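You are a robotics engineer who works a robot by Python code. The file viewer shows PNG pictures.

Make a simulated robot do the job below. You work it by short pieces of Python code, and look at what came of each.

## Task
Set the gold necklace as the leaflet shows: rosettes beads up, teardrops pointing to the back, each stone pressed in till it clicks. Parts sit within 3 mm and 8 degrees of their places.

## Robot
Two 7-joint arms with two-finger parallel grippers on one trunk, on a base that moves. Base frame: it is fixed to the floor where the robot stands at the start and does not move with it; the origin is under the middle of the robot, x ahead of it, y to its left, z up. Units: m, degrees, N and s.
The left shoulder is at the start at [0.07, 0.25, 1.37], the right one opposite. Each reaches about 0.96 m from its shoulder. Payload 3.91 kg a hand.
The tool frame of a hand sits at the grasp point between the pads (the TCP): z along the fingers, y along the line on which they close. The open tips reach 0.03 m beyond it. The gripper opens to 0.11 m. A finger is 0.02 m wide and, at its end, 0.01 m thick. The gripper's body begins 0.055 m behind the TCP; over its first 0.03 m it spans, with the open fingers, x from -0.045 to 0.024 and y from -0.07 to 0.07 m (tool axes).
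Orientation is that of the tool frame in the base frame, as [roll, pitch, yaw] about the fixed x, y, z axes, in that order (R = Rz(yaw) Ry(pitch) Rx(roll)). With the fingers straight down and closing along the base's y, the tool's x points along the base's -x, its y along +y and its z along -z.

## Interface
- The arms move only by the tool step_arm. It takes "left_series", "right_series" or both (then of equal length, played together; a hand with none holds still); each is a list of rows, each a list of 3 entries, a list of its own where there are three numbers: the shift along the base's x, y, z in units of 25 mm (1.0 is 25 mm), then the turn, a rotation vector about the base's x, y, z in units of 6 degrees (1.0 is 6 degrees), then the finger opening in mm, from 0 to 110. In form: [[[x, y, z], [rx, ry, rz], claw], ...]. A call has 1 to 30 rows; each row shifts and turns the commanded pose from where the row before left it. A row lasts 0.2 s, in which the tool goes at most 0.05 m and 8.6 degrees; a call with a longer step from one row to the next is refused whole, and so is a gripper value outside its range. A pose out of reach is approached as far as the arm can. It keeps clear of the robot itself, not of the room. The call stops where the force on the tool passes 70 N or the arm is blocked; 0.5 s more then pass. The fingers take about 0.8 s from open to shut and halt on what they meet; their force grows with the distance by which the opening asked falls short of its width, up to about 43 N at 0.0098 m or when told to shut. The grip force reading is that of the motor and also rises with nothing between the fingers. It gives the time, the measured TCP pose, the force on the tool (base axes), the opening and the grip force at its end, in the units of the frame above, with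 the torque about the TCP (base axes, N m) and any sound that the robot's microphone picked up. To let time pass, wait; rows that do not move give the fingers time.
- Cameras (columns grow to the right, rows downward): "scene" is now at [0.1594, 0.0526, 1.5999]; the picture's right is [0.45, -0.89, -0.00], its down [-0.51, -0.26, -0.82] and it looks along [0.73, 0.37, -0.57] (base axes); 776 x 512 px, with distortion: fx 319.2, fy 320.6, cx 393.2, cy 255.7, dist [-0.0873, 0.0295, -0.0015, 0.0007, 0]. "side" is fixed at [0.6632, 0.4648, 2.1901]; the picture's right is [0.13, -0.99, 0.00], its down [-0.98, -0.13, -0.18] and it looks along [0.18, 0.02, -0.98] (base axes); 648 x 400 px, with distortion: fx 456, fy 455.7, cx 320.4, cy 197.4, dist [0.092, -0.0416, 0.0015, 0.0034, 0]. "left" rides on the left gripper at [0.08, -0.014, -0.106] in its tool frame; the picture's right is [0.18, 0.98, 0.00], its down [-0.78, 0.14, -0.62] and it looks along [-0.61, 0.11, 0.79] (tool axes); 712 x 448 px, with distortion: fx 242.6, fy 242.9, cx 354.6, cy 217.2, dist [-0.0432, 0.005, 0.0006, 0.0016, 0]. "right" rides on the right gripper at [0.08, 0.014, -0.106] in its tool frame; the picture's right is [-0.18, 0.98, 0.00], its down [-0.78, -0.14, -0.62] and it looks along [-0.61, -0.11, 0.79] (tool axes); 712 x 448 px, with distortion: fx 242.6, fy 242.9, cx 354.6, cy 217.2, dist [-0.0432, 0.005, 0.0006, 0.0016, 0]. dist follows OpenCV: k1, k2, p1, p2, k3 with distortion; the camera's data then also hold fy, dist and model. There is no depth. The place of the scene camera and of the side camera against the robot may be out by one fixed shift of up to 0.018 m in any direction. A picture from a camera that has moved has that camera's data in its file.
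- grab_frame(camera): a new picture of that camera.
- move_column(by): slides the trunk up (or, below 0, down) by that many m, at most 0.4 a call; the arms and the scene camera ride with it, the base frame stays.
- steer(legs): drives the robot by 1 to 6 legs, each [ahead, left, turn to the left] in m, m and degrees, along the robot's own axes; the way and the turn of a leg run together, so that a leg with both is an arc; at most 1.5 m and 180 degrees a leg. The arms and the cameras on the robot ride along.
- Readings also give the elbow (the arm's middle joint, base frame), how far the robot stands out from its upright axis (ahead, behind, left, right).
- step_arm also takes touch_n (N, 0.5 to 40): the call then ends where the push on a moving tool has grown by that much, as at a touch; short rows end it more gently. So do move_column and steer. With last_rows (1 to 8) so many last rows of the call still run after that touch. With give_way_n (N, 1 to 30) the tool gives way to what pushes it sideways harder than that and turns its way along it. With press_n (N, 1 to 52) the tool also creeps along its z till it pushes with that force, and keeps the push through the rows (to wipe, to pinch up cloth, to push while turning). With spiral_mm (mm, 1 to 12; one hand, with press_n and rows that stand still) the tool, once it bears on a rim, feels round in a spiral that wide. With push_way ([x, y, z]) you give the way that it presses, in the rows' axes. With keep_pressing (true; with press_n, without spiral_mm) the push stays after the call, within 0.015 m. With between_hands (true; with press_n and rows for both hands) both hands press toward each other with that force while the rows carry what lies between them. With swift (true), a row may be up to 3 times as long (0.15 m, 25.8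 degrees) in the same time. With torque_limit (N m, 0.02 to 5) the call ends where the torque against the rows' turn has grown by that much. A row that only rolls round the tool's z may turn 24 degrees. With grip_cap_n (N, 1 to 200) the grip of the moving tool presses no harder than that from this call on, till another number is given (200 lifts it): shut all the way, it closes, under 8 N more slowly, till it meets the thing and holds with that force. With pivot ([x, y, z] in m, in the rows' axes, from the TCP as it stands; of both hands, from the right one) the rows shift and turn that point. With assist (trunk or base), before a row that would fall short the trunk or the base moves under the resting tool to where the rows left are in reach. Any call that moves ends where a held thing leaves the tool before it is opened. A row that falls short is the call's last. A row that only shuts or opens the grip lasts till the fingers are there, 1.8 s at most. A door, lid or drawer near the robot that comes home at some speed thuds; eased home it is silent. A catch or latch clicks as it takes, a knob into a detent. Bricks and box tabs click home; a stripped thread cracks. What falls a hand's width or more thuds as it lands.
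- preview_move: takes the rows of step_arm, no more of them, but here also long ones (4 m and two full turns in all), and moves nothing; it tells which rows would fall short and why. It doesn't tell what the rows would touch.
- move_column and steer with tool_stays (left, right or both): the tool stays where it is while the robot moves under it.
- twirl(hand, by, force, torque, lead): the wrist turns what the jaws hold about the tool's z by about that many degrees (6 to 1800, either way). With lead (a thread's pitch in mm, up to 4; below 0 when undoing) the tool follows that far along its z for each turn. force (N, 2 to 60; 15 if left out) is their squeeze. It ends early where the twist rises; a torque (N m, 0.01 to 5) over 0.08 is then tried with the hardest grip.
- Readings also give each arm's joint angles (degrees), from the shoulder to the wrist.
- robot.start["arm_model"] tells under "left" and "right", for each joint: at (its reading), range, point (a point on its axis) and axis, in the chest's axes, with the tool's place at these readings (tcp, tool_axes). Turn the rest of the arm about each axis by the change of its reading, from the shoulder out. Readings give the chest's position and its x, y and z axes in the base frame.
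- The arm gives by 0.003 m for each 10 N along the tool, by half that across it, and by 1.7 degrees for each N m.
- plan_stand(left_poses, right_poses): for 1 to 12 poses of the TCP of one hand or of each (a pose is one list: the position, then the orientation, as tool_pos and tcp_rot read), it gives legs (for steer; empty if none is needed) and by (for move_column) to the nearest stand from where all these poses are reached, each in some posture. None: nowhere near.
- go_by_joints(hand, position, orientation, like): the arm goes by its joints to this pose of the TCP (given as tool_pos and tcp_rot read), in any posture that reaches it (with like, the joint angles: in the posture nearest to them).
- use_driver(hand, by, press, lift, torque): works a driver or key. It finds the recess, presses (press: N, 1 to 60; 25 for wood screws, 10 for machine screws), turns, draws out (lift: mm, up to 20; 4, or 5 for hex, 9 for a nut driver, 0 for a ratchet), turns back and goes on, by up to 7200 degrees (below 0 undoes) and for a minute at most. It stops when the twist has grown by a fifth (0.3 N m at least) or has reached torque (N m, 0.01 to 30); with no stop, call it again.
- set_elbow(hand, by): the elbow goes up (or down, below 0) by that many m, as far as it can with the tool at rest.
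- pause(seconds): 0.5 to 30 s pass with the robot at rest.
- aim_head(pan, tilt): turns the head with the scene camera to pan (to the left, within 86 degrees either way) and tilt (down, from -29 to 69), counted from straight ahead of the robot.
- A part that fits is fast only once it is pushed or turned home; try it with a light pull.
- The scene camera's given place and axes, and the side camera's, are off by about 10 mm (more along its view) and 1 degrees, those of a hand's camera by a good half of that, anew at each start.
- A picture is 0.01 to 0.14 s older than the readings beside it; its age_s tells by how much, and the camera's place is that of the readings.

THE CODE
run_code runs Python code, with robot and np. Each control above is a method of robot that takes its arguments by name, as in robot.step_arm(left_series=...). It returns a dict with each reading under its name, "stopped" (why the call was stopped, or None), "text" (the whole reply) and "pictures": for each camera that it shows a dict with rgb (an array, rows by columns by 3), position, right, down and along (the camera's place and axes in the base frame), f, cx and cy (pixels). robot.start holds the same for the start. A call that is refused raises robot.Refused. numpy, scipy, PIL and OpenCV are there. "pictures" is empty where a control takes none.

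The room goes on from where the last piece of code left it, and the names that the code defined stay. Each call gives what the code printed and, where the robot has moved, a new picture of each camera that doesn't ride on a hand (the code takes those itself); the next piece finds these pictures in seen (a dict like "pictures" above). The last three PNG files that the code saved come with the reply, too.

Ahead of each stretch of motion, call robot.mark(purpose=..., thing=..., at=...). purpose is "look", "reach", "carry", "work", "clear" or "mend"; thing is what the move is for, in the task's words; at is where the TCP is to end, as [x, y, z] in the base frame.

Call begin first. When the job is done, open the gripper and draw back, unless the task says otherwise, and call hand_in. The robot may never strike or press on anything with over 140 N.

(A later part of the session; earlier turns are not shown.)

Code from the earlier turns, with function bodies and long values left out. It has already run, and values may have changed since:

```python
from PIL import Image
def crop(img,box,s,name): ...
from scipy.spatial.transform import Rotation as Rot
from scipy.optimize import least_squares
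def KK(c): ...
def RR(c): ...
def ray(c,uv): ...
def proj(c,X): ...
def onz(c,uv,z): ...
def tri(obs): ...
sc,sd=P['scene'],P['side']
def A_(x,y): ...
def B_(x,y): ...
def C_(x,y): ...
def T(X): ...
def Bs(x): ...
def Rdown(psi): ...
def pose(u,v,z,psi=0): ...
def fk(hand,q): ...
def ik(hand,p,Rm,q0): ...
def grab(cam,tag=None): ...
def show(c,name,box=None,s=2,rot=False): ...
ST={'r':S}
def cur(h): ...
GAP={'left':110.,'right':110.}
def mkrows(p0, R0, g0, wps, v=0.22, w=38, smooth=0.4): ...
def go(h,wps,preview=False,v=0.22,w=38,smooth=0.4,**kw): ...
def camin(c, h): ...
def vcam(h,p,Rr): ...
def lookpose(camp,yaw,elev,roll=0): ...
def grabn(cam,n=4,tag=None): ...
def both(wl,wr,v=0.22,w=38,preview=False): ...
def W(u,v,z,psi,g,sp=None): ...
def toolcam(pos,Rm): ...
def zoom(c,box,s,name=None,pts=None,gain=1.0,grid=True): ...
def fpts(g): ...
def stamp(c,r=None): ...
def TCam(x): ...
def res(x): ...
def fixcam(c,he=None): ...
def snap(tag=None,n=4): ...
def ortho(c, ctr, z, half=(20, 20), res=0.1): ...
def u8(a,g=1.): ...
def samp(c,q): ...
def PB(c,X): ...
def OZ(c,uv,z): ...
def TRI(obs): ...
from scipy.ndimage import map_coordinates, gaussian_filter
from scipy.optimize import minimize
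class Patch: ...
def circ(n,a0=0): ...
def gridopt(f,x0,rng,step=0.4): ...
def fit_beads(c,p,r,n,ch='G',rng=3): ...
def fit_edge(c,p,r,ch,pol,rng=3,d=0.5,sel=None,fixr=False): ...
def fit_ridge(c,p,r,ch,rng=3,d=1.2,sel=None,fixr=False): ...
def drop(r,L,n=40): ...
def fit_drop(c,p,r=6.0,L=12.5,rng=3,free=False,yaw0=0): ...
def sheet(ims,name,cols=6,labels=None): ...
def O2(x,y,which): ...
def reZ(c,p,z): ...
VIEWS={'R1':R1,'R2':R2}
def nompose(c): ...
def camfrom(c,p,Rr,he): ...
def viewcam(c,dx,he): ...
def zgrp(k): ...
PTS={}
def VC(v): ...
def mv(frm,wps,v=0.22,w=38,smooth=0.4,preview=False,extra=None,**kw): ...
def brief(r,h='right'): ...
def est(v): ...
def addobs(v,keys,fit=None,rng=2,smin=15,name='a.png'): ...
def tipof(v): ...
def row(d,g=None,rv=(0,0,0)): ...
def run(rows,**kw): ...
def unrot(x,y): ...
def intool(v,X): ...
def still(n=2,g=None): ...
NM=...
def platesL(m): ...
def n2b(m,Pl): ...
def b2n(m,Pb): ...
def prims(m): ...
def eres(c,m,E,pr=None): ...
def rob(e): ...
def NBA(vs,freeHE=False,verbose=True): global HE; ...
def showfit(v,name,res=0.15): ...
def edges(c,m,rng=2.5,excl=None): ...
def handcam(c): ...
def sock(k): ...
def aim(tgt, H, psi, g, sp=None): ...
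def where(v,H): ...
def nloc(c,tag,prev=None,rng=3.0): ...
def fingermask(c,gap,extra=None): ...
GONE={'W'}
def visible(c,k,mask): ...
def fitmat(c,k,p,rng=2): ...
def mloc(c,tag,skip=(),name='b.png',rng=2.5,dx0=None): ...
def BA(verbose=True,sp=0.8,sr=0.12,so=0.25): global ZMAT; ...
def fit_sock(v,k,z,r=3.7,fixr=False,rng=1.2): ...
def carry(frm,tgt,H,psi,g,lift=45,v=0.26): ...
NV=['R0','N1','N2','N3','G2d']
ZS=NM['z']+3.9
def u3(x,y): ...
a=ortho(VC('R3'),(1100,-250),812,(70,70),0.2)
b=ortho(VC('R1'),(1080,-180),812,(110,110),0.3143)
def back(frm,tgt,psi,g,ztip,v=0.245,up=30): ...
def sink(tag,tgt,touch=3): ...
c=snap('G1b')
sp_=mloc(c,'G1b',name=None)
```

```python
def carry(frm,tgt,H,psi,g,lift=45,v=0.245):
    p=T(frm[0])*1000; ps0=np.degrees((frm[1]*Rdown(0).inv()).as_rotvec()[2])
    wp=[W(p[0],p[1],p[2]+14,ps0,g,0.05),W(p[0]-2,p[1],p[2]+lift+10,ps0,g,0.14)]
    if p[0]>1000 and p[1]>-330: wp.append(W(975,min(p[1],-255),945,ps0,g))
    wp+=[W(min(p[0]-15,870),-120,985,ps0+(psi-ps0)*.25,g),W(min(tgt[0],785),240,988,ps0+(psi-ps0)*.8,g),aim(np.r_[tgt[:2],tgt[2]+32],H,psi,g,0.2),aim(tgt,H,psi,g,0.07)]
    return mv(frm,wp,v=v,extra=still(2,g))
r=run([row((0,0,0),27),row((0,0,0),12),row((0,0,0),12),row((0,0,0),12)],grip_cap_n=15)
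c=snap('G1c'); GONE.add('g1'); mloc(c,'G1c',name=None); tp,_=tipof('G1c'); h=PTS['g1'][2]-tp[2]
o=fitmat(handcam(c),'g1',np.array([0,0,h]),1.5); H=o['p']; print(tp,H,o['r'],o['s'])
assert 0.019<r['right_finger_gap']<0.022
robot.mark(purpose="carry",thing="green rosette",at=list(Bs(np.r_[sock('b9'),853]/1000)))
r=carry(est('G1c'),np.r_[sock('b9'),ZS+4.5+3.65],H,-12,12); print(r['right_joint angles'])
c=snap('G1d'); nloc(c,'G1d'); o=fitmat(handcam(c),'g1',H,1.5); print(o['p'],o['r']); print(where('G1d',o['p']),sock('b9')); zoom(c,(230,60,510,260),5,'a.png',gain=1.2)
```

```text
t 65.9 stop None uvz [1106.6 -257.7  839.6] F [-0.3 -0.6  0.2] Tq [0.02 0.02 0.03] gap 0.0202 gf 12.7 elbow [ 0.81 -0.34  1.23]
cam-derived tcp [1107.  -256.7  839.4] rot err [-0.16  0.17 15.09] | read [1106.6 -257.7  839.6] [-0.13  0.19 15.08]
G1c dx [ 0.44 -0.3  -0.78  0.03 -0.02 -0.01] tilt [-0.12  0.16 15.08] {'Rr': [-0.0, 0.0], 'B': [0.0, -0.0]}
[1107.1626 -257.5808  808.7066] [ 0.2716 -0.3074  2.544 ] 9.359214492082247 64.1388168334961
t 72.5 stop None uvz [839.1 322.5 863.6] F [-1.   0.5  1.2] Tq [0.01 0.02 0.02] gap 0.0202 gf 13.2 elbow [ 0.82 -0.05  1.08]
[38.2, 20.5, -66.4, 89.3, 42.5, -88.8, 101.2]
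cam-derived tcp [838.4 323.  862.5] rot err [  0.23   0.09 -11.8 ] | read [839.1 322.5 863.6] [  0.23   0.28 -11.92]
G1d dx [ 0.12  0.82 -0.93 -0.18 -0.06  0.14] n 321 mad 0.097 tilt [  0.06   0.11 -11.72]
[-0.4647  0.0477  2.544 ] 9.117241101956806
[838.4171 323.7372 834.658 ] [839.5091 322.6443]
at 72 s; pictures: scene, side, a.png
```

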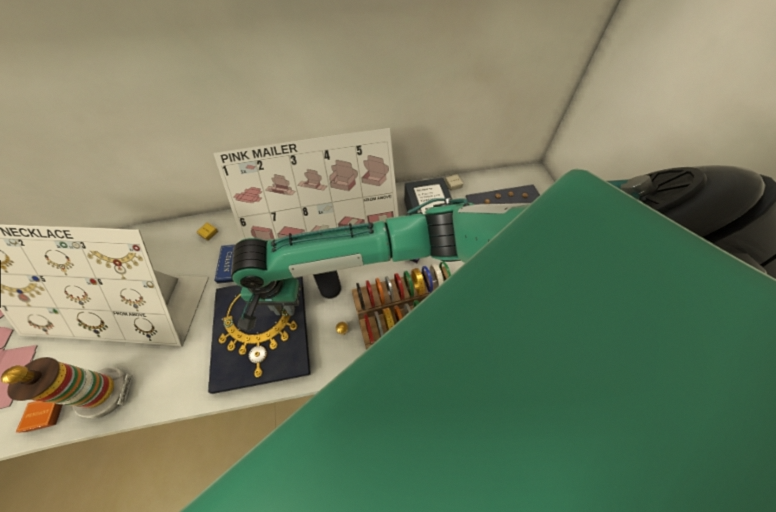

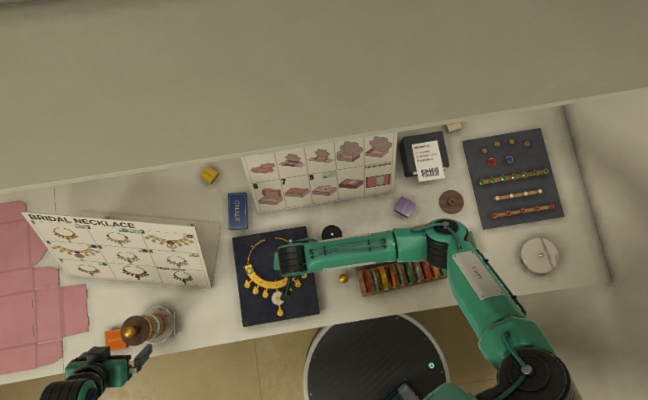

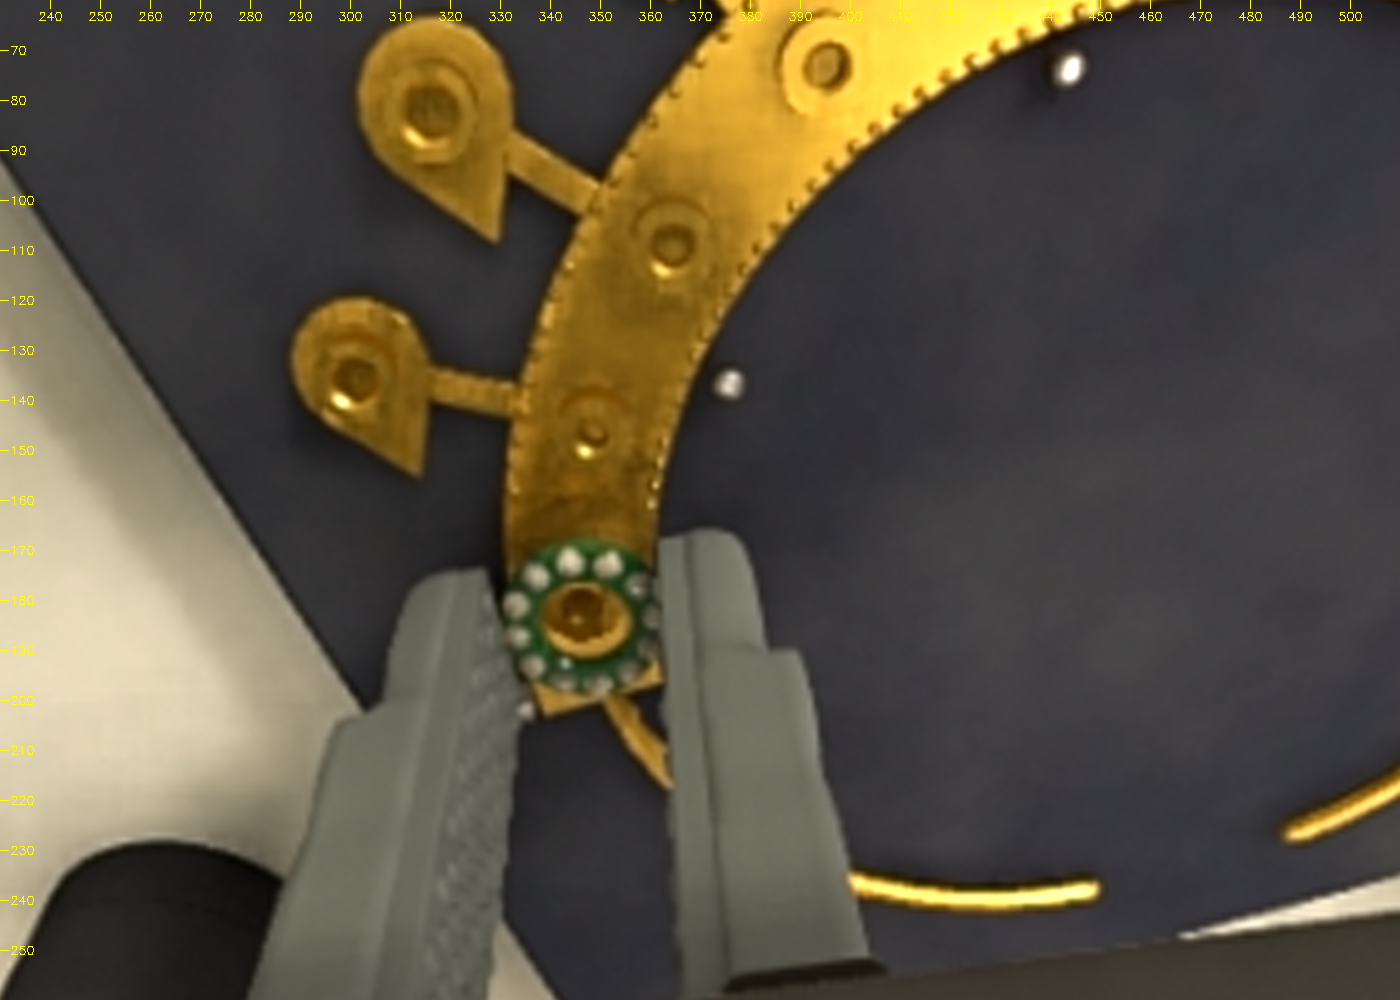

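```python
NV.append('G1d'); NBA(NV,verbose=False); ZS=NM['z']+3.9; print(NM['z'],NM['cu'],NM['cv'])
H=o['p'].copy(); w_=where('G1d',H); d=np.r_[sock('b9'),ZS+3.65+1.5]-w_; print(d)
r=run([row(d*[.7,.7,.5]),row(d*[.3,.3,.5])]+still(2))
c=snap('G1e'); nloc(c,'G1e'); print(where('G1e',H),sock('b9'),ZS+3.65)
zoom(c,(320,160,375,210),16,'a.png',PB(VC('G1e'),np.c_[sock('b9')+5.5*circ(24),np.full(24,ZS)]),1.4)
```

```text
822.6156149541307 862.5078642418949 393.67593555367785
[ 1.0697 -1.0989 -3.1405]
t 73.4 stop None uvz [838.6 320.3 859.4] F [-0.1  0.6  0. ] Tq [-0.04 -0.02  0.  ] gap 0.0202 gf 12.9 elbow [ 0.82 -0.05  1.07]
cam-derived tcp [840.5 321.5 859.8] rot err [  0.23   0.1  -11.87] | read [838.6 320.3 859.4] [  0.23   0.28 -11.92]
G1e dx [ 1.44  0.95 -0.07 -0.18 -0.04  0.15] n 285 mad 0.107 tilt [  0.05   0.13 -11.75]
[840.4657 322.0249 832.0624] [839.4307 322.4963] 830.1656149541307
at 73 s; pictures: scene, side, a.png
```

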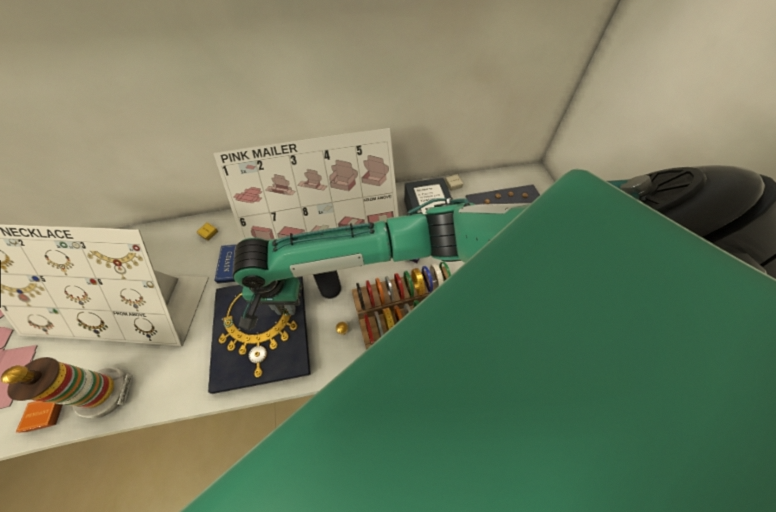

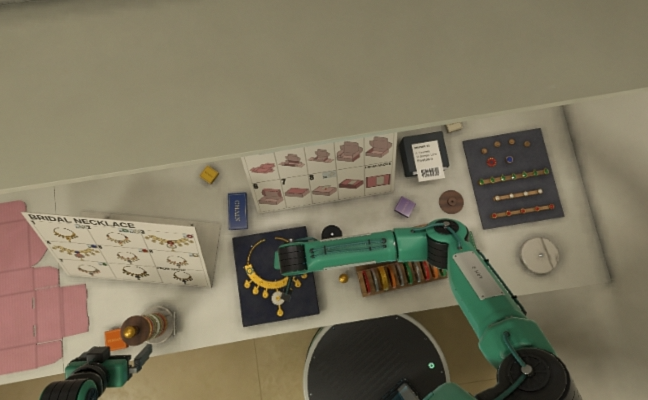

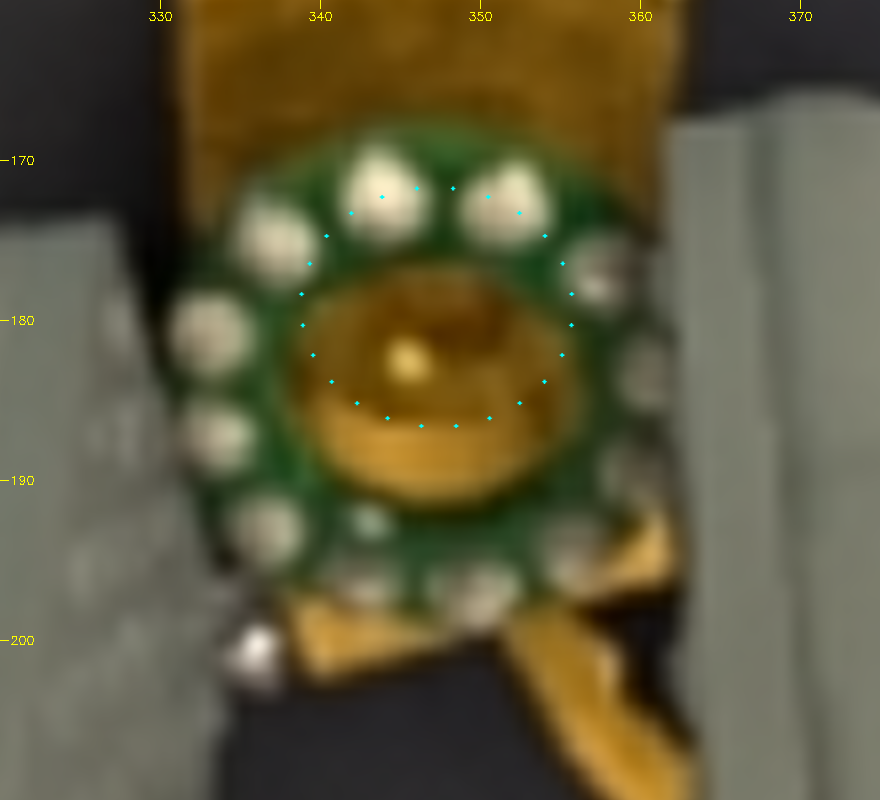

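```python
r=robot.pause(seconds=1.0); ST['r']=r; brief(r)
c=snap('G1f'); nloc(c,'G1f'); print(where('G1f',H),sock('b9'),ZS+3.65)
for v in ('G1d','G1e','G1f'): print(VIEWS[v]['q'],VIEWS[v]['rd']['chest position'],VIEWS[v]['rd']['robot x, y, heading'],VIEWS[v]['age_s'])
```

```text
t 74.4 stop None uvz [838.6 320.3 859.5] F [ 0.2 -0.4 -0.4] Tq [0. 0. 0.] gap 0.0202 gf 13.0 elbow [ 0.82 -0.05  1.07]
cam-derived tcp [840.5 321.5 859.8] rot err [  0.24   0.09 -11.87] | read [838.6 320.3 859.5] [  0.23   0.28 -11.92]
G1f dx [ 1.37  0.89 -0.04 -0.18 -0.04  0.13] n 282 mad 0.109 tilt [  0.06   0.13 -11.77]
[840.4052 321.9703 832.1498] [839.4307 322.4963] 830.1656149541307
[ 38.2  20.5 -66.4  89.3  42.5 -88.8 101.2] [0.3119, 0.2148, 1.3695] [0.3123, 0.2103, 47.7] 0.105
[ 38.   20.6 -66.4  88.9  42.5 -88.4 100.8] [0.3119, 0.2148, 1.3695] [0.3123, 0.2103, 47.7] 0.088
[ 38.   20.6 -66.4  88.9  42.5 -88.4 100.8] [0.3119, 0.2148, 1.3695] [0.3123, 0.2103, 47.7] 0.087
at 74 s; pictures: scene, side
```

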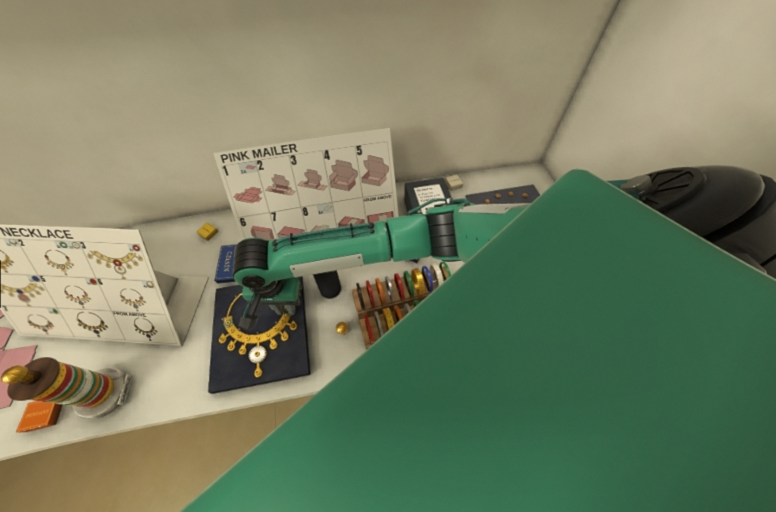

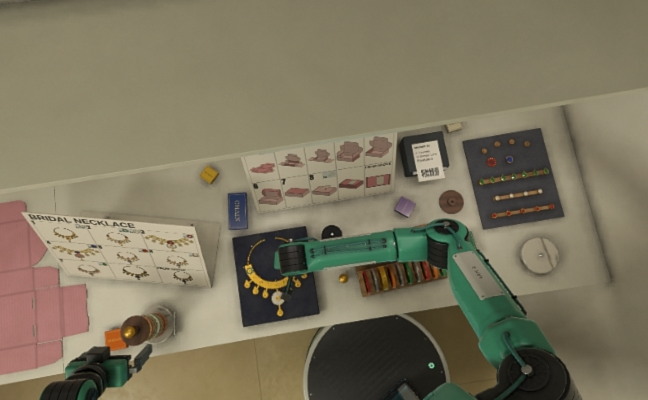

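```python
d=sock('b9')-where('G1f',H)[:2]; print(d)
r=run([row((d[0],d[1],-0.4))]+[row((0,0,-0.9))]*9,touch_n=3.5)
c=snap('G1g'); nloc(c,'G1g'); print(where('G1g',H),sock('b9'),NM['z']+3.65); zoom(c,(310,150,385,215),12,'a.png',None,1.4)
```

```text
[-0.9745  0.526 ]
t 77.0 stop stopped in row 10 (right hand): the force on the tool changed by as much as was asked; the commanded pose now lies on the row's line, as far along as the tool got uvz [839.5 322.7 851.9] F [-0.5  0.4  0.8] Tq [ 0.01 -0.03  0.01] gap 0.0202 gf 13.4 elbow [ 0.81 -0.05  1.07]
   >> stopped in row 10 (right hand): the force on the tool changed by as much as was asked; the commanded pose now lies on the row's line, as far along as the tool got
cam-derived tcp [840.5 323.8 853. ] rot err [  0.06   0.05 -11.69] | read [839.5 322.7 851.9] [  0.23   0.28 -11.92]
G1g dx [ 0.08 -0.46  0.37 -0.15 -0.05 -0.16] n 298 mad 0.119 tilt [  0.     0.1  -11.96]
[839.6017 322.9308 825.3658] [839.4307 322.4963] 826.2656149541307
at 77 s; pictures: scene, side, a.png
```

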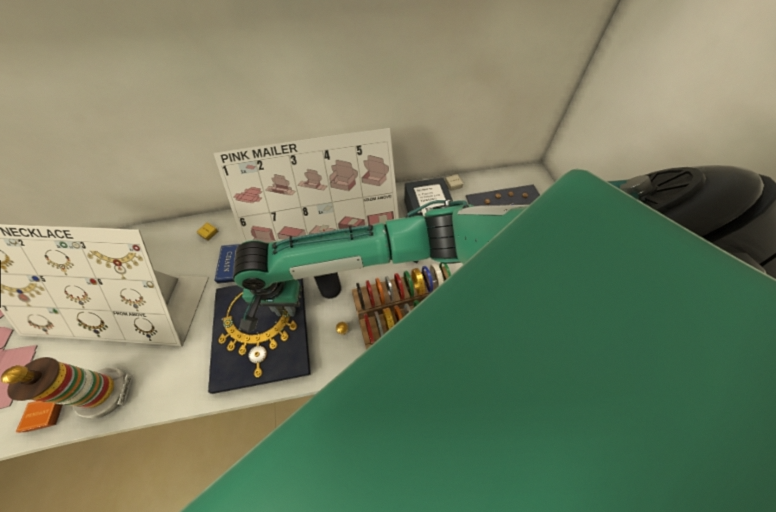

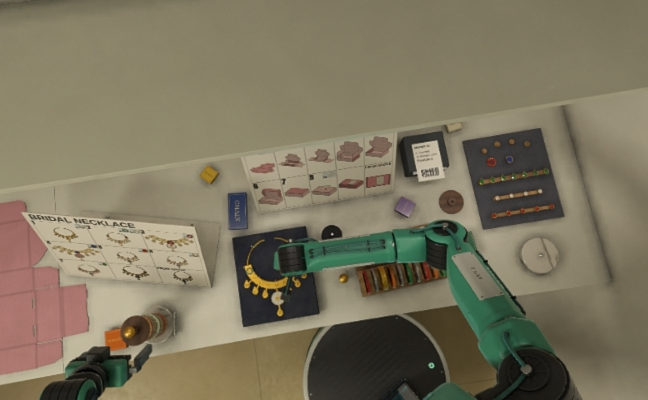

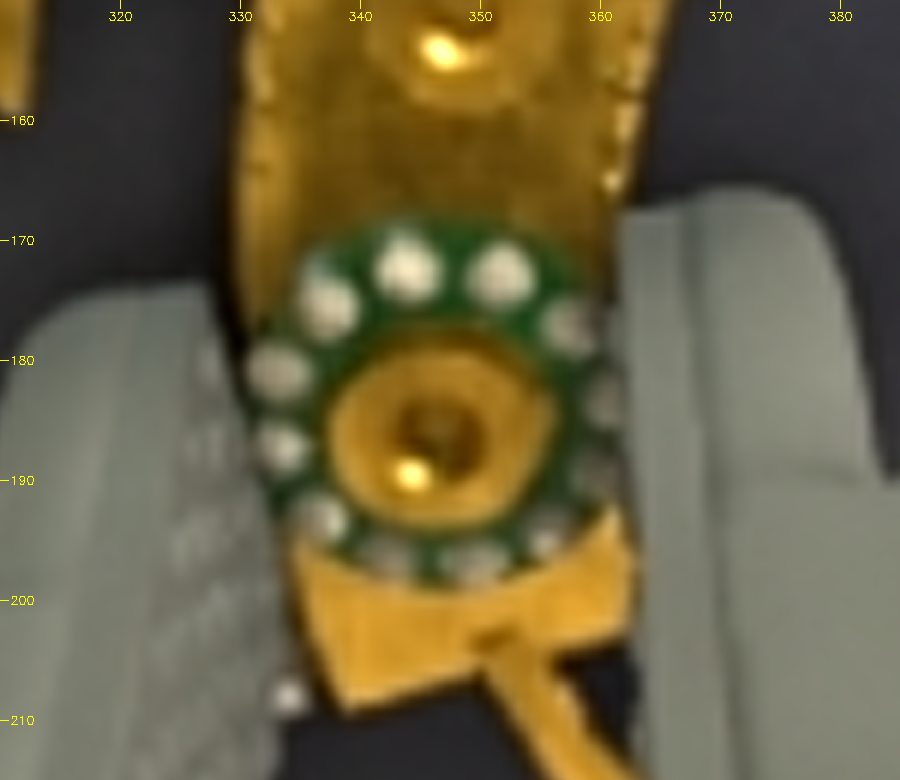

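```python
robot.mark(purpose="clear",thing="green rosette",at=list(Bs([.839,.323,.885])))
r=run([row((0,0,0),25),row((0,0,0),25)])
robot.mark(purpose="reach",thing="red rosette",at=list(Bs(np.r_[PTS['Rr'][:2],838]/1000)))
r=back(est('G1g'),PTS['Rr'],0,39,ZMAT+12,up=45)
c=snap('Ra'); sp_=mloc(c,'Ra'); print(tipof('Ra')[0],sp_.get('Rr')); zoom(c,(100,0,560,280),3.2,'a.png')
```

```text
t 77.8 stop None uvz [839.1 321.9 853.1] F [ 1.4  0.5 -0.2] Tq [0.   0.01 0.01] gap 0.0251 gf 0.1 elbow [ 0.81 -0.05  1.07]
t 83.8 stop None uvz [1050.8 -307.2  849.6] F [-0.4 -0.2 -0.5] Tq [ 0.02 -0.02 -0.03] gap 0.0389 gf 0.1 elbow [ 0.78 -0.38  1.29]
cam-derived tcp [1050.2 -307.2  849.8] rot err [ 0.35 -0.12 -0.09] | read [1050.8 -307.2  849.6] [ 0.3  -0.1  -0.22]
Ra dx [-0.07  0.19 -0.29 -0.13  0.01  0.06] tilt [ 0.2 -0.1 -0.1] {'Rr': [0.1, 0.0], 't1': [0.0, 0.1], 't3': [0.0, -0.1], 't4': [-0.0, -0.1], 't5': [-0.1, 0.0], 't6': [-0.0, 0.0], 't2': [0.0, 0.0], 't7': [0.0, 0.1]}
[1050.4731 -306.9364  819.4072] [1051.3916 -307.3631  811.1362]
at 84 s; pictures: scene, side, b.png, a.png
```

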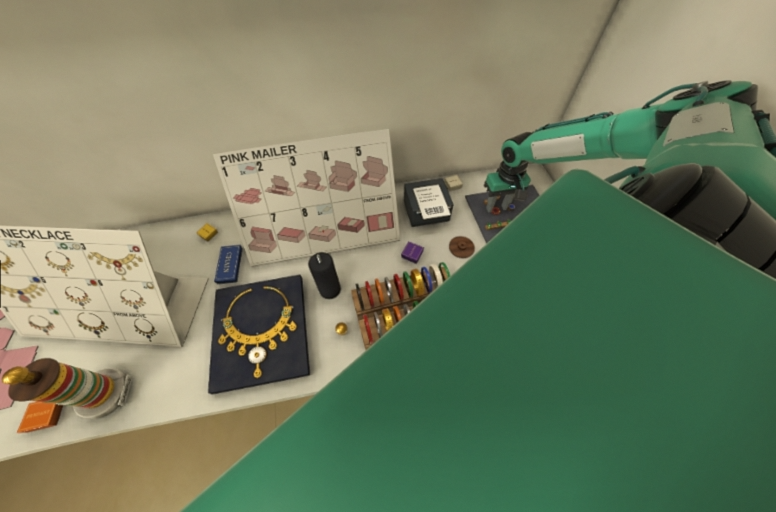

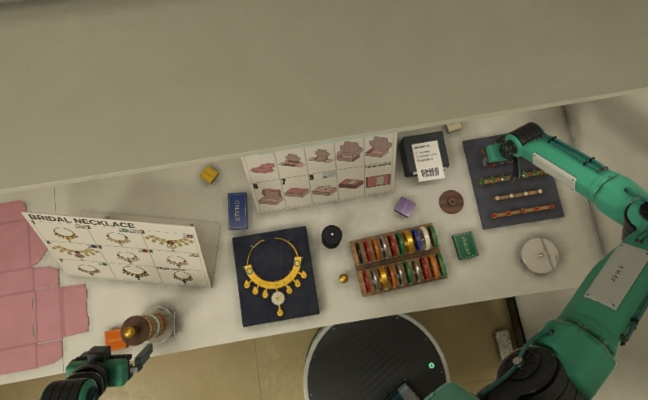

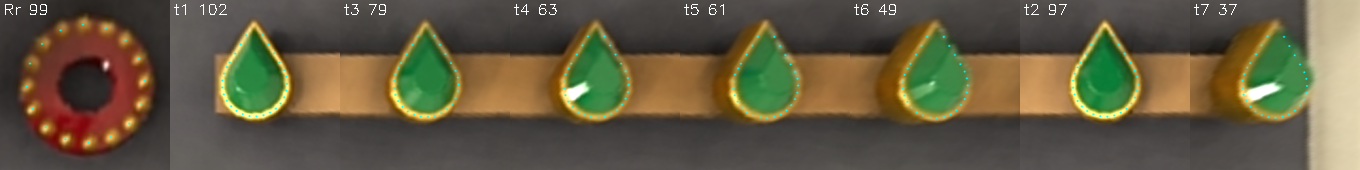

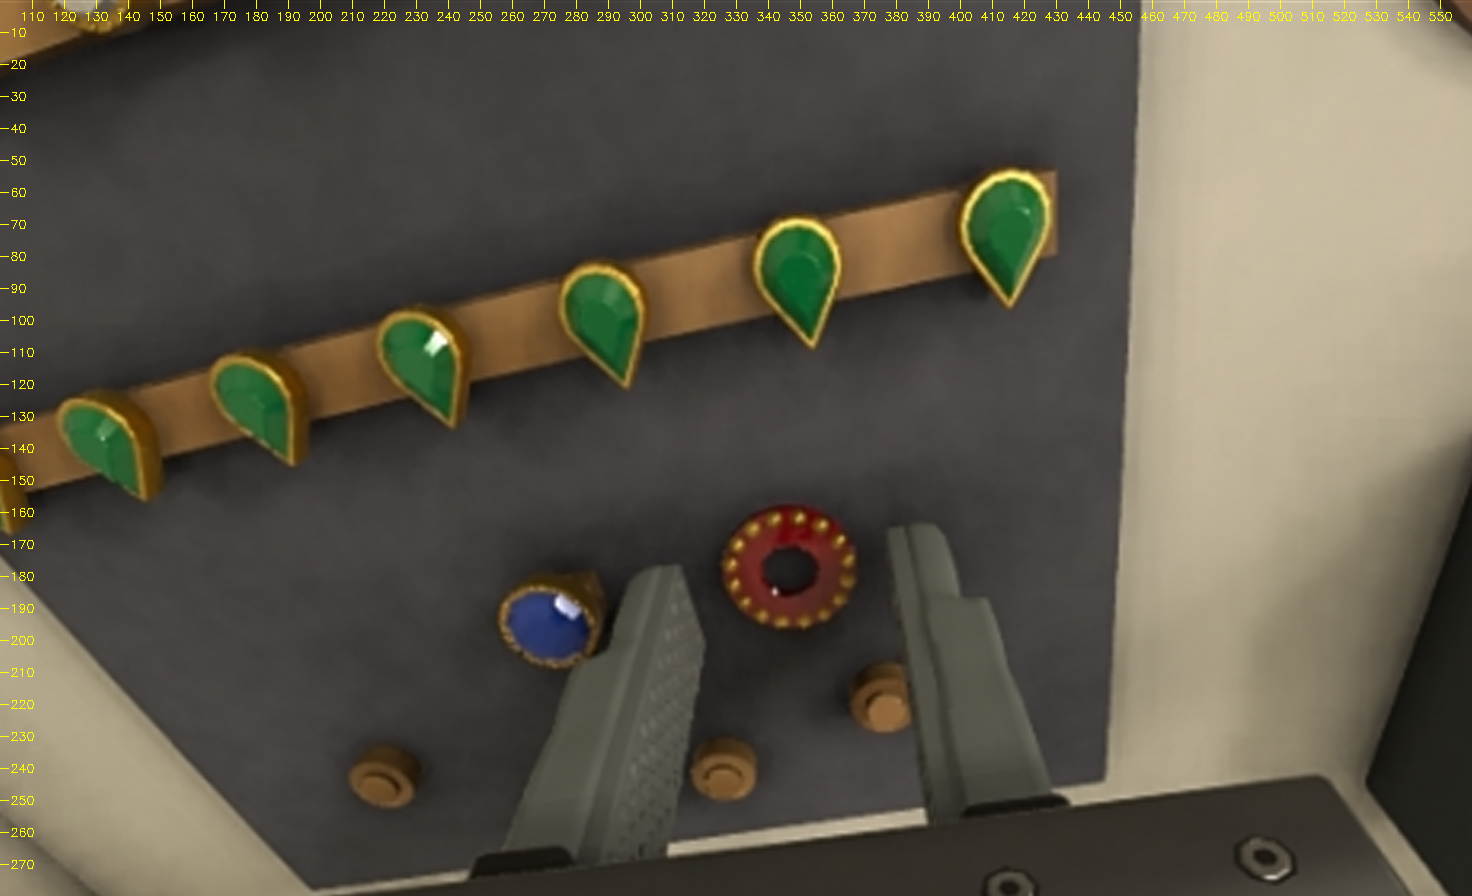

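```python
r=sink('Ra',np.r_[PTS['Rr'][:2]-[0.5,0],ZMAT+0.5])
c=snap('Rb'); sp_=mloc(c,'Rb',name=None); tp=tipof('Rb')[0]; print(tp,sp_.get('Rr'))
assert r['stopped'] is None and ZMAT-0.2<tp[2]<ZMAT+1.2
r=run([row((0,0,0),35),row((0,0,0),20),row((0,0,0),20),row((0,0,0),20)],grip_cap_n=15)
c=snap('Rc'); GONE.add('Rr'); mloc(c,'Rc',name=None); tp,_=tipof('Rc'); h=PTS['Rr'][2]-tp[2]
o=fitmat(handcam(c),'Rr',np.array([0,0,h]),1.5); H=o['p']; print(tp,H,o['r'],o['s'])
assert 0.026<r['right_finger_gap']<0.031
ZM=NM['z']+6.8
robot.mark(purpose="carry",thing="red rosette",at=list(Bs(np.r_[sock('M'),856]/1000)))
r=carry(est('Rc'),np.r_[sock('M'),ZM+4+3.3],H,0,20)
c=snap('Rd'); nloc(c,'Rd'); o=fitmat(handcam(c),'Rr',H,1.5); print(o['p'],o['r']); print(where('Rd',o['p']),sock('M')); zoom(c,(230,60,510,260),5,'a.png',gain=1.2)
```

```text
sink [  0.37  -0.43 -11.29]
t 85.4 stop None uvz [1050.7 -308.2  838.1] F [-0.2  0.2 -0.2] Tq [ 0.01 -0.03  0.  ] gap 0.0389 gf 0.1 elbow [ 0.78 -0.38  1.28]
cam-derived tcp [1051.8 -307.2  838.2] rot err [ 0.46 -0.18 -0.06] | read [1050.7 -308.2  838.1] [ 0.3  -0.1  -0.22]
Rb dx [-0.56  0.03 -0.07 -0.2   0.02  0.06] tilt [ 0.18 -0.12 -0.08] {'Rr': [0.1, 0.0], 't1': [0.0, 0.1], 't3': [-0.0, -0.1], 't4': [-0.0, -0.1], 't5': [-0.0, -0.0], 't6': [-0.1, 0.1], 't2': [0.1, -0.0], 't7': [0.0, 0.1]}
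[1050.7464 -307.6094  808.0999] [1051.3905 -307.3583  811.1362]
t 87.1 stop None uvz [1051.1 -308.   837.9] F [-0.4  0.7  1.3] Tq [-0.02 -0.   -0.03] gap 0.027 gf 13.1 elbow [ 0.78 -0.38  1.28]
cam-derived tcp [1052.1 -307.   838.1] rot err [ 0.16 -0.02  0.28] | read [1051.1 -308.   837.9] [-0.    0.1   0.28]
Rc dx [-0.55  0.04  0.02 -0.16  0.   -0.02] tilt [-0.08  0.04  0.27] {'t1': [0.0, 0.1], 't3': [-0.0, -0.1], 't4': [-0.0, -0.1], 't5': [-0.0, -0.1], 't6': [-0.1, 0.1], 't2': [0.1, 0.0], 't7': [0.1, 0.1]}
[1051.0295 -307.4492  808.0138] [0.7006 0.2328 3.1224] 12.520206291017825 82.15711975097656
t 92.6 stop stopped in row 26 (right hand): the held thing left the tool; the commanded pose is now the measured one uvz [748.7 393.5 875.4] F [ 0.4 -0.4  0.1] Tq [-0.01  0.01 -0.02] gap 0.0201 gf 0.0 elbow [0.8  0.02 1.07]
   >> stopped in row 26 (right hand): the held thing left the tool; the commanded pose is now the measured one
cam-derived tcp [749.  392.9 876.4] rot err [ 0.21 -0.1   0.13] | read [748.7 393.5 875.4] [0.2  0.   0.08]
Rd dx [ 0.9   0.9   1.27 -0.25 -0.01  0.08] n 283 mad 0.125 tilt [-0.05 -0.05  0.19]
[ 2.7926 -1.9012  3.1224] 12.209527981689037
[752.5445 392.1508 850.2902] [749.9448 393.6037]
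at 93 s; pictures: scene, side, a.png
```

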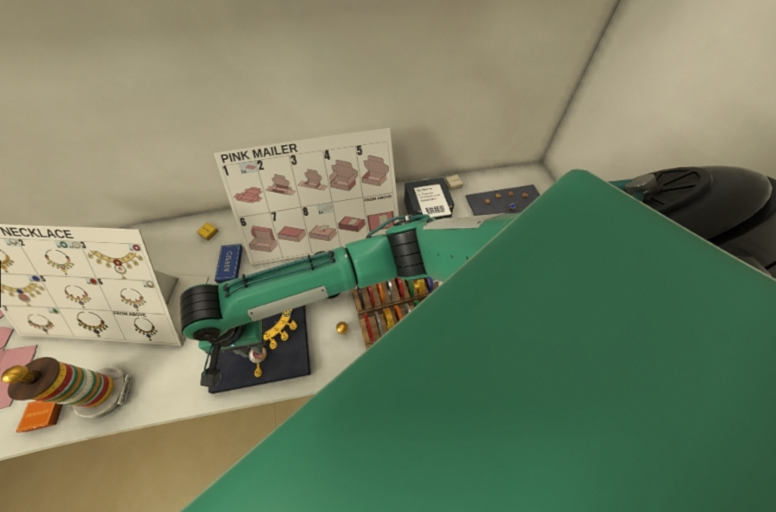

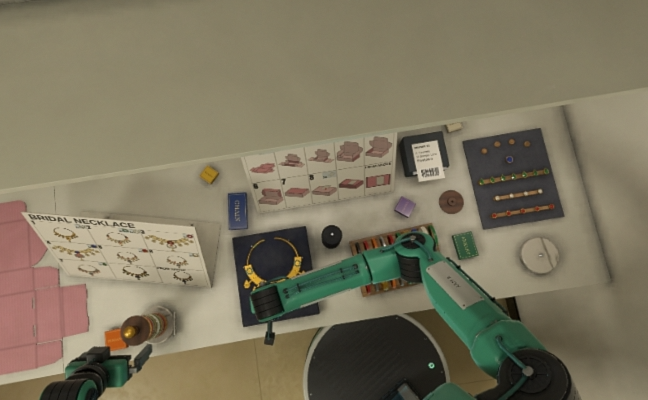

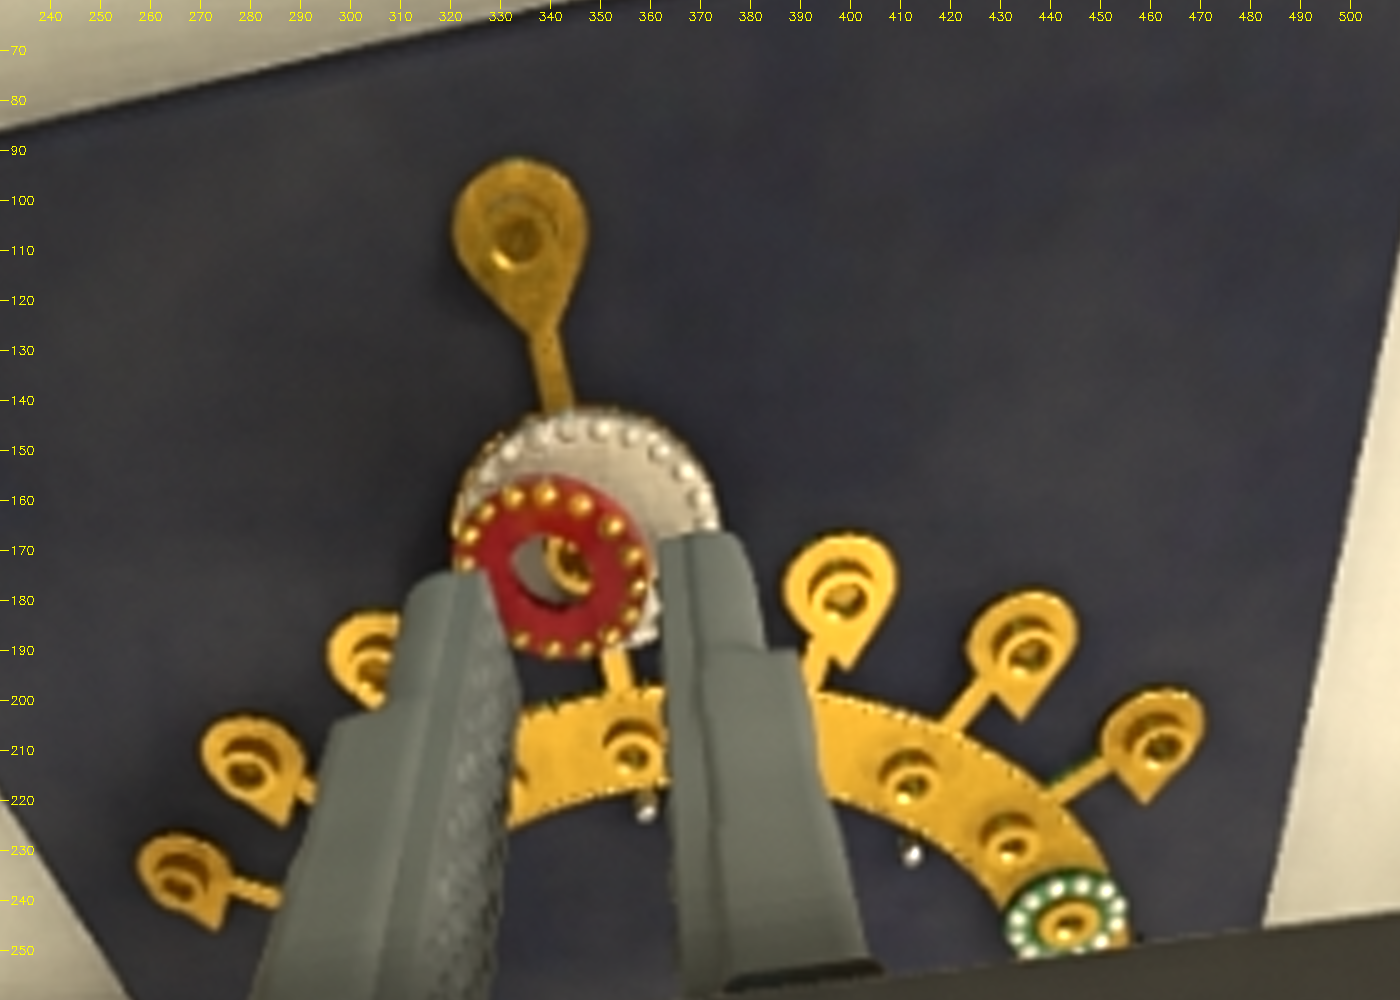

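```python
c=VIEWS['Rd']; vc=VC('Rd')
g=gaussian_filter(c['f32'][...,1],0.6)
b0=[(323.2,173),(323.8,167.2),(327.2,162.4),(332.6,159.2),(339.2,158.8),(346,160.8),(352.4,165),(356.6,171),(357.6,177.4),(356.4,183),(352.4,187.4),(346.8,189.6),(340.6,189.8),(334.4,188)]
def peak(q,g):
    s=minimize(lambda x:-map_coordinates(g,[[x[1]],[x[0]]],order=3)[0],q,method='Nelder-Mead',options=dict(initial_simplex=np.vstack([q,np.array(q)+0.4*np.eye(2)]))); return s.x if np.linalg.norm(s.x-q)<1.3 else np.array(q)
bq=np.array([peak(q,g) for q in b0])
def ring(x,n=16,r=12.5,idx=None):
    a=x[5]+SG*np.arange(n)*2*np.pi/n; Pl=np.c_[r*np.cos(a),r*np.sin(a),np.zeros(n)]
    return x[:3]+Rot.from_rotvec(np.radians([x[3],x[4],0])).apply(Pl)
for SG in (1,-1):
  for t0 in (15,-15):
    s=min((least_squares(lambda x:np.r_[(PB(vc,ring(x)[:14])-bq).ravel()/0.3,(x[2]-831)/1.5],np.r_[750,388,831,t0,0,a0]) for a0 in np.arange(0,6.2,1.)),key=lambda s:s.cost); print(SG,s.x.round(2),round(s.cost,1))
print(sock('M'),tipof('Rd')[0])
zoom(c,(310,135,385,200),16,'a.png',np.vstack([bq,PB(vc,np.c_[sock('M')+5.5*circ(16),np.full(16,ZM)])]),1.1)
zoom(seen['scene'],(235,335,280,380),16,'b.png')
```

```text
1 [ 750.91  388.6   831.52 -167.5    -2.41    8.08] 2.8
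1 [750.91 388.6  831.52 192.46   2.77   8.08] 2.8
-1 [750.91 388.6  831.52  12.48   0.18   4.51] 2.8
-1 [750.91 388.6  831.52  12.48   0.18   4.51] 2.8
[749.9448 393.6037] [749.7486 394.0399 847.1634]
at 93 s; pictures: a.png, b.png
```

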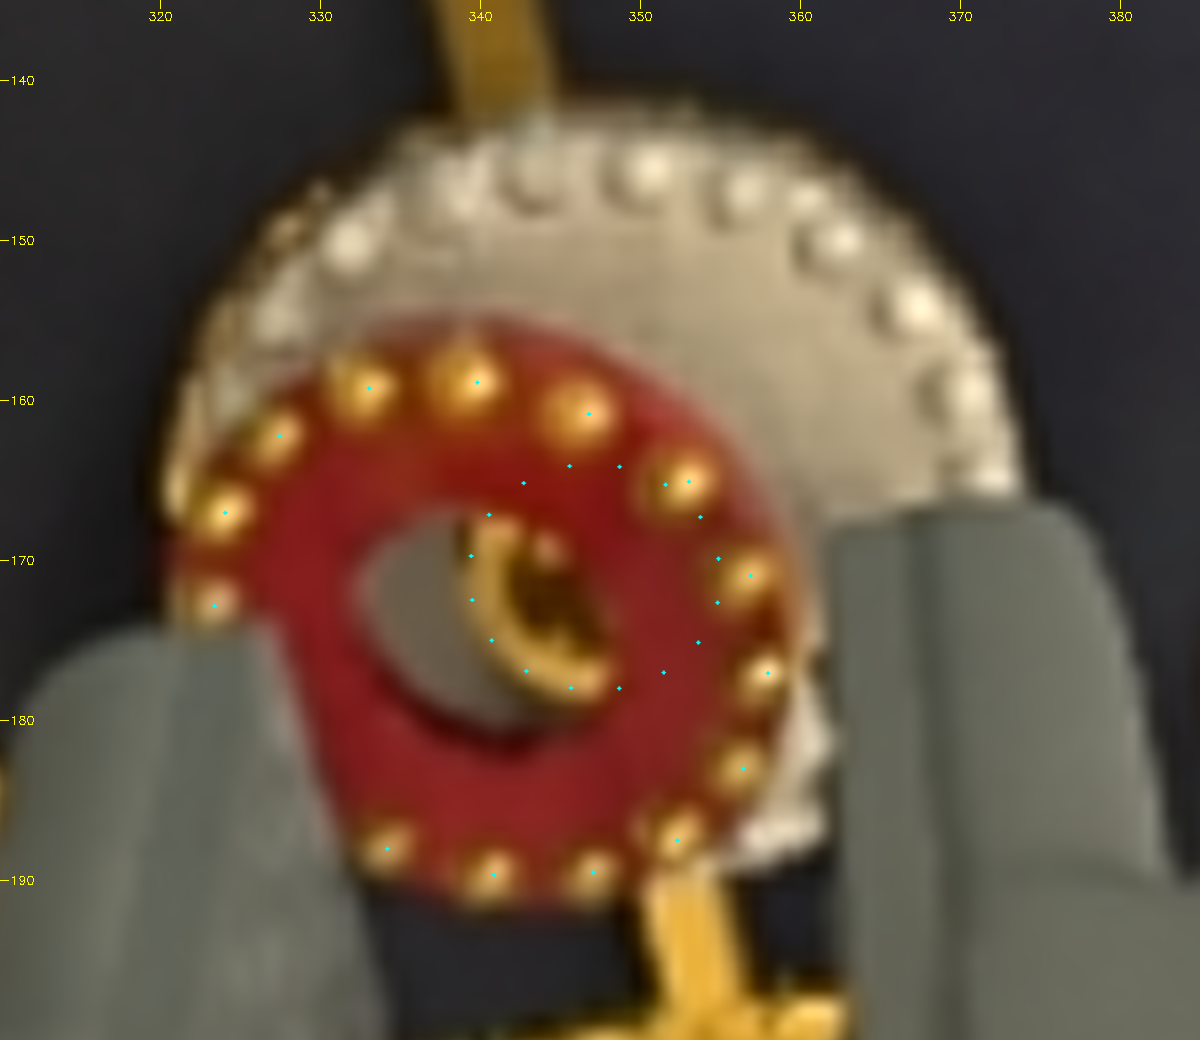

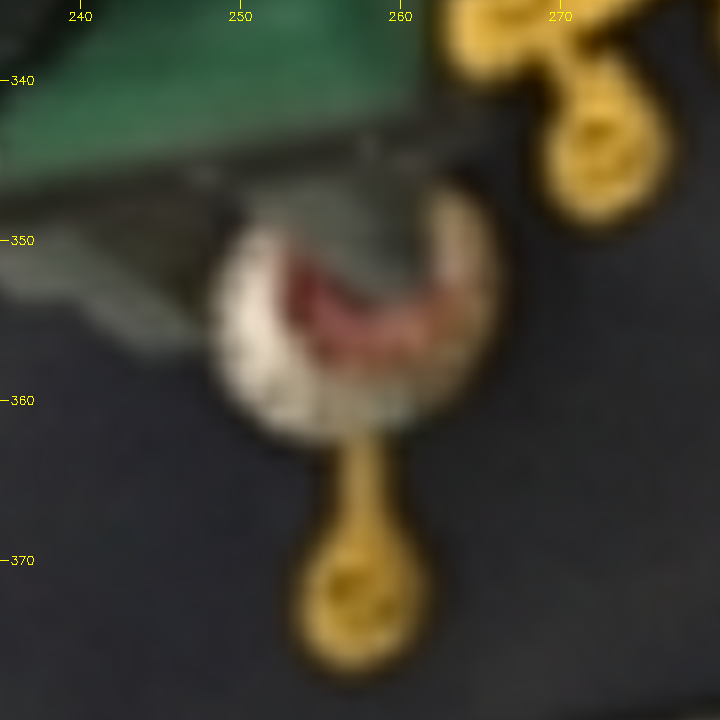

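```python
robot.mark(purpose="mend",thing="red rosette",at=list(Bs(np.r_[750,396.5,856.8]/1000)))
r=mv(est('Rd'),[W(750,388.6,872,0,35,0.03),W(750,388.6,859.5,0,35,0.03)],extra=still(2,35),touch_n=3)
c=snap('Re'); nloc(c,'Re'); print(tipof('Re')[0]); zoom(c,(295,135,400,220),12,'a.png',None,1.2)
```

```text
t 95.1 stop None uvz [749.8 384.8 858.3] F [-0.5 -0.5 -0.3] Tq [ 0.01  0.01 -0.02] gap 0.035 gf 0.0 elbow [0.79 0.01 1.06]
cam-derived tcp [750.3 386.7 857.6] rot err [0.31 0.02 0.16] | read [749.8 384.8 858.3] [0.3  0.   0.08]
Re dx [ 0.55  1.21  0.72 -0.06 -0.   -0.15] n 243 mad 0.117 tilt [ 0.25  0.   -0.02]
[750.5742 387.0771 828.6722]
at 95 s; pictures: scene, side, a.png
```

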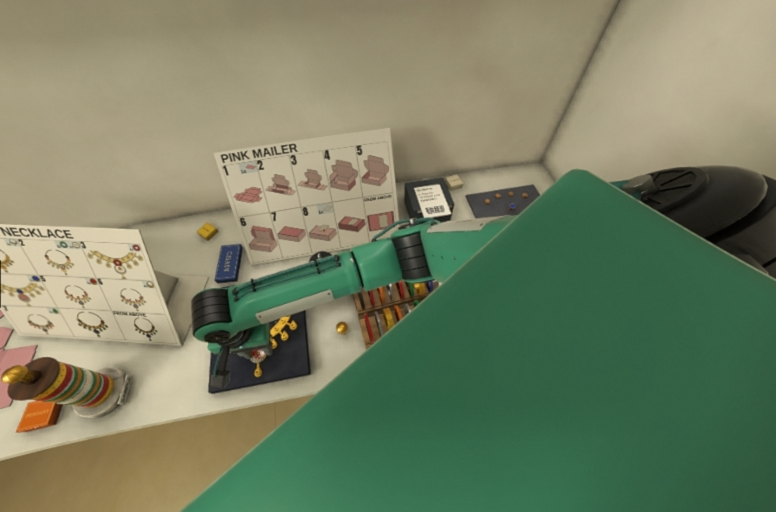

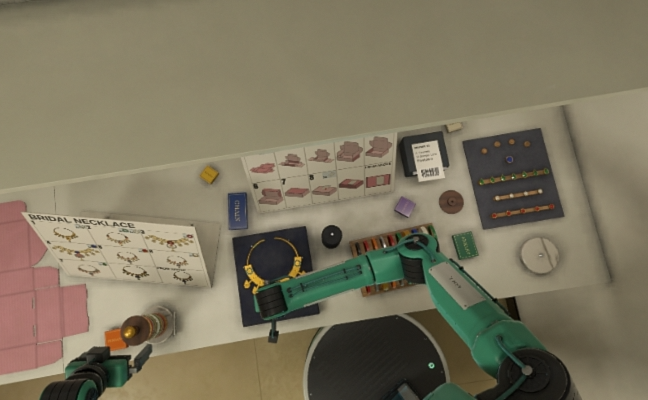

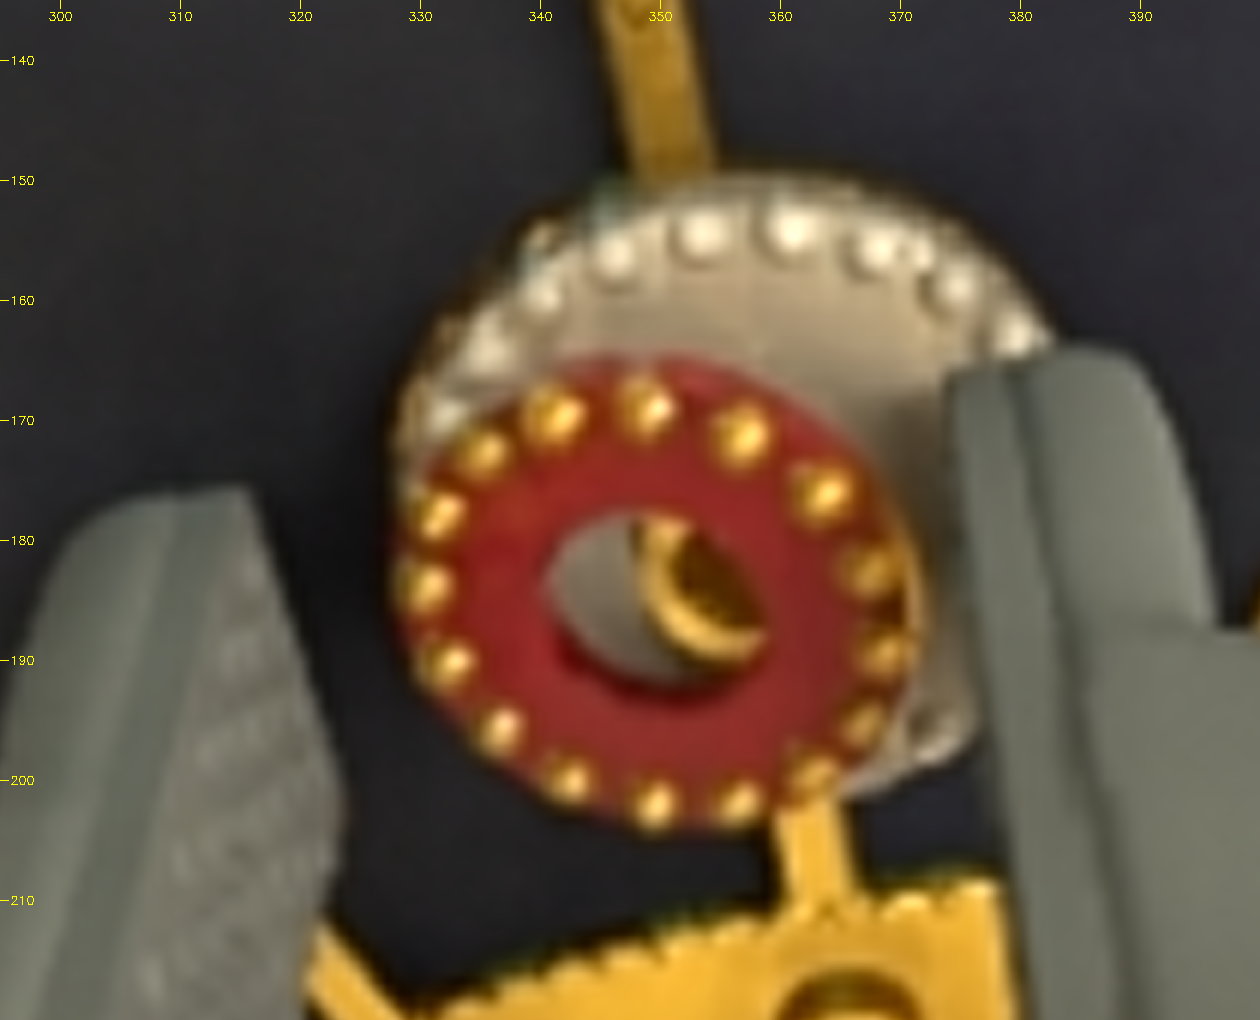

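```python
SG=-1; x0=np.array([750.91,388.6,831.52,12.48,0.18,4.51]); ve=VC('Re'); g=gaussian_filter(VIEWS['Re']['f32'][...,1],0.6)
bq2=np.array([peak(q,g) for q in PB(ve,ring(x0))])
s=least_squares(lambda x:np.r_[(PB(vc,ring(x,r=x[6])[:14])-bq).ravel()/0.3,(PB(ve,ring(x,r=x[6]))-bq2).ravel()/0.3,(x[6]-12.5)/0.1],np.r_[x0,12.5]); print(s.x.round(2),s.cost)
r=run([row((0,0.7,-0.7))]*3+[row((0,0,-0.5))]*6,touch_n=2)
c=snap('Rf'); nloc(c,'Rf'); print(tipof('Rf')[0]); zoom(c,(295,135,400,220),12,'a.png',None,1.2)
```

```text
[750.29 388.79 832.81  13.92   0.23   4.51  12.4 ] 10.717743046298558
t 97.2 stop stopped in row 8 (right hand): the force on the tool changed by as much as was asked; the commanded pose now lies on the row's line, as far along as the tool got uvz [750.3 388.2 854.3] F [ 0.5  0.4 -0.4] Tq [ 0.03 -0.01  0.02] gap 0.035 gf 0.1 elbow [0.79 0.02 1.06]
   >> stopped in row 8 (right hand): the force on the tool changed by as much as was asked; the commanded pose now lies on the row's line, as far along as the tool got
cam-derived tcp [750.2 389.6 855.1] rot err [0.42 0.03 0.15] | read [750.3 388.2 854.3] [0.3  0.   0.08]
Rf dx [ 1.04  0.75  1.12 -0.09 -0.02 -0.16] n 236 mad 0.136 tilt [ 0.28 -0.   -0.05]
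[751.3144 389.7805 825.8059]
at 97 s; pictures: scene, side, a.png
```

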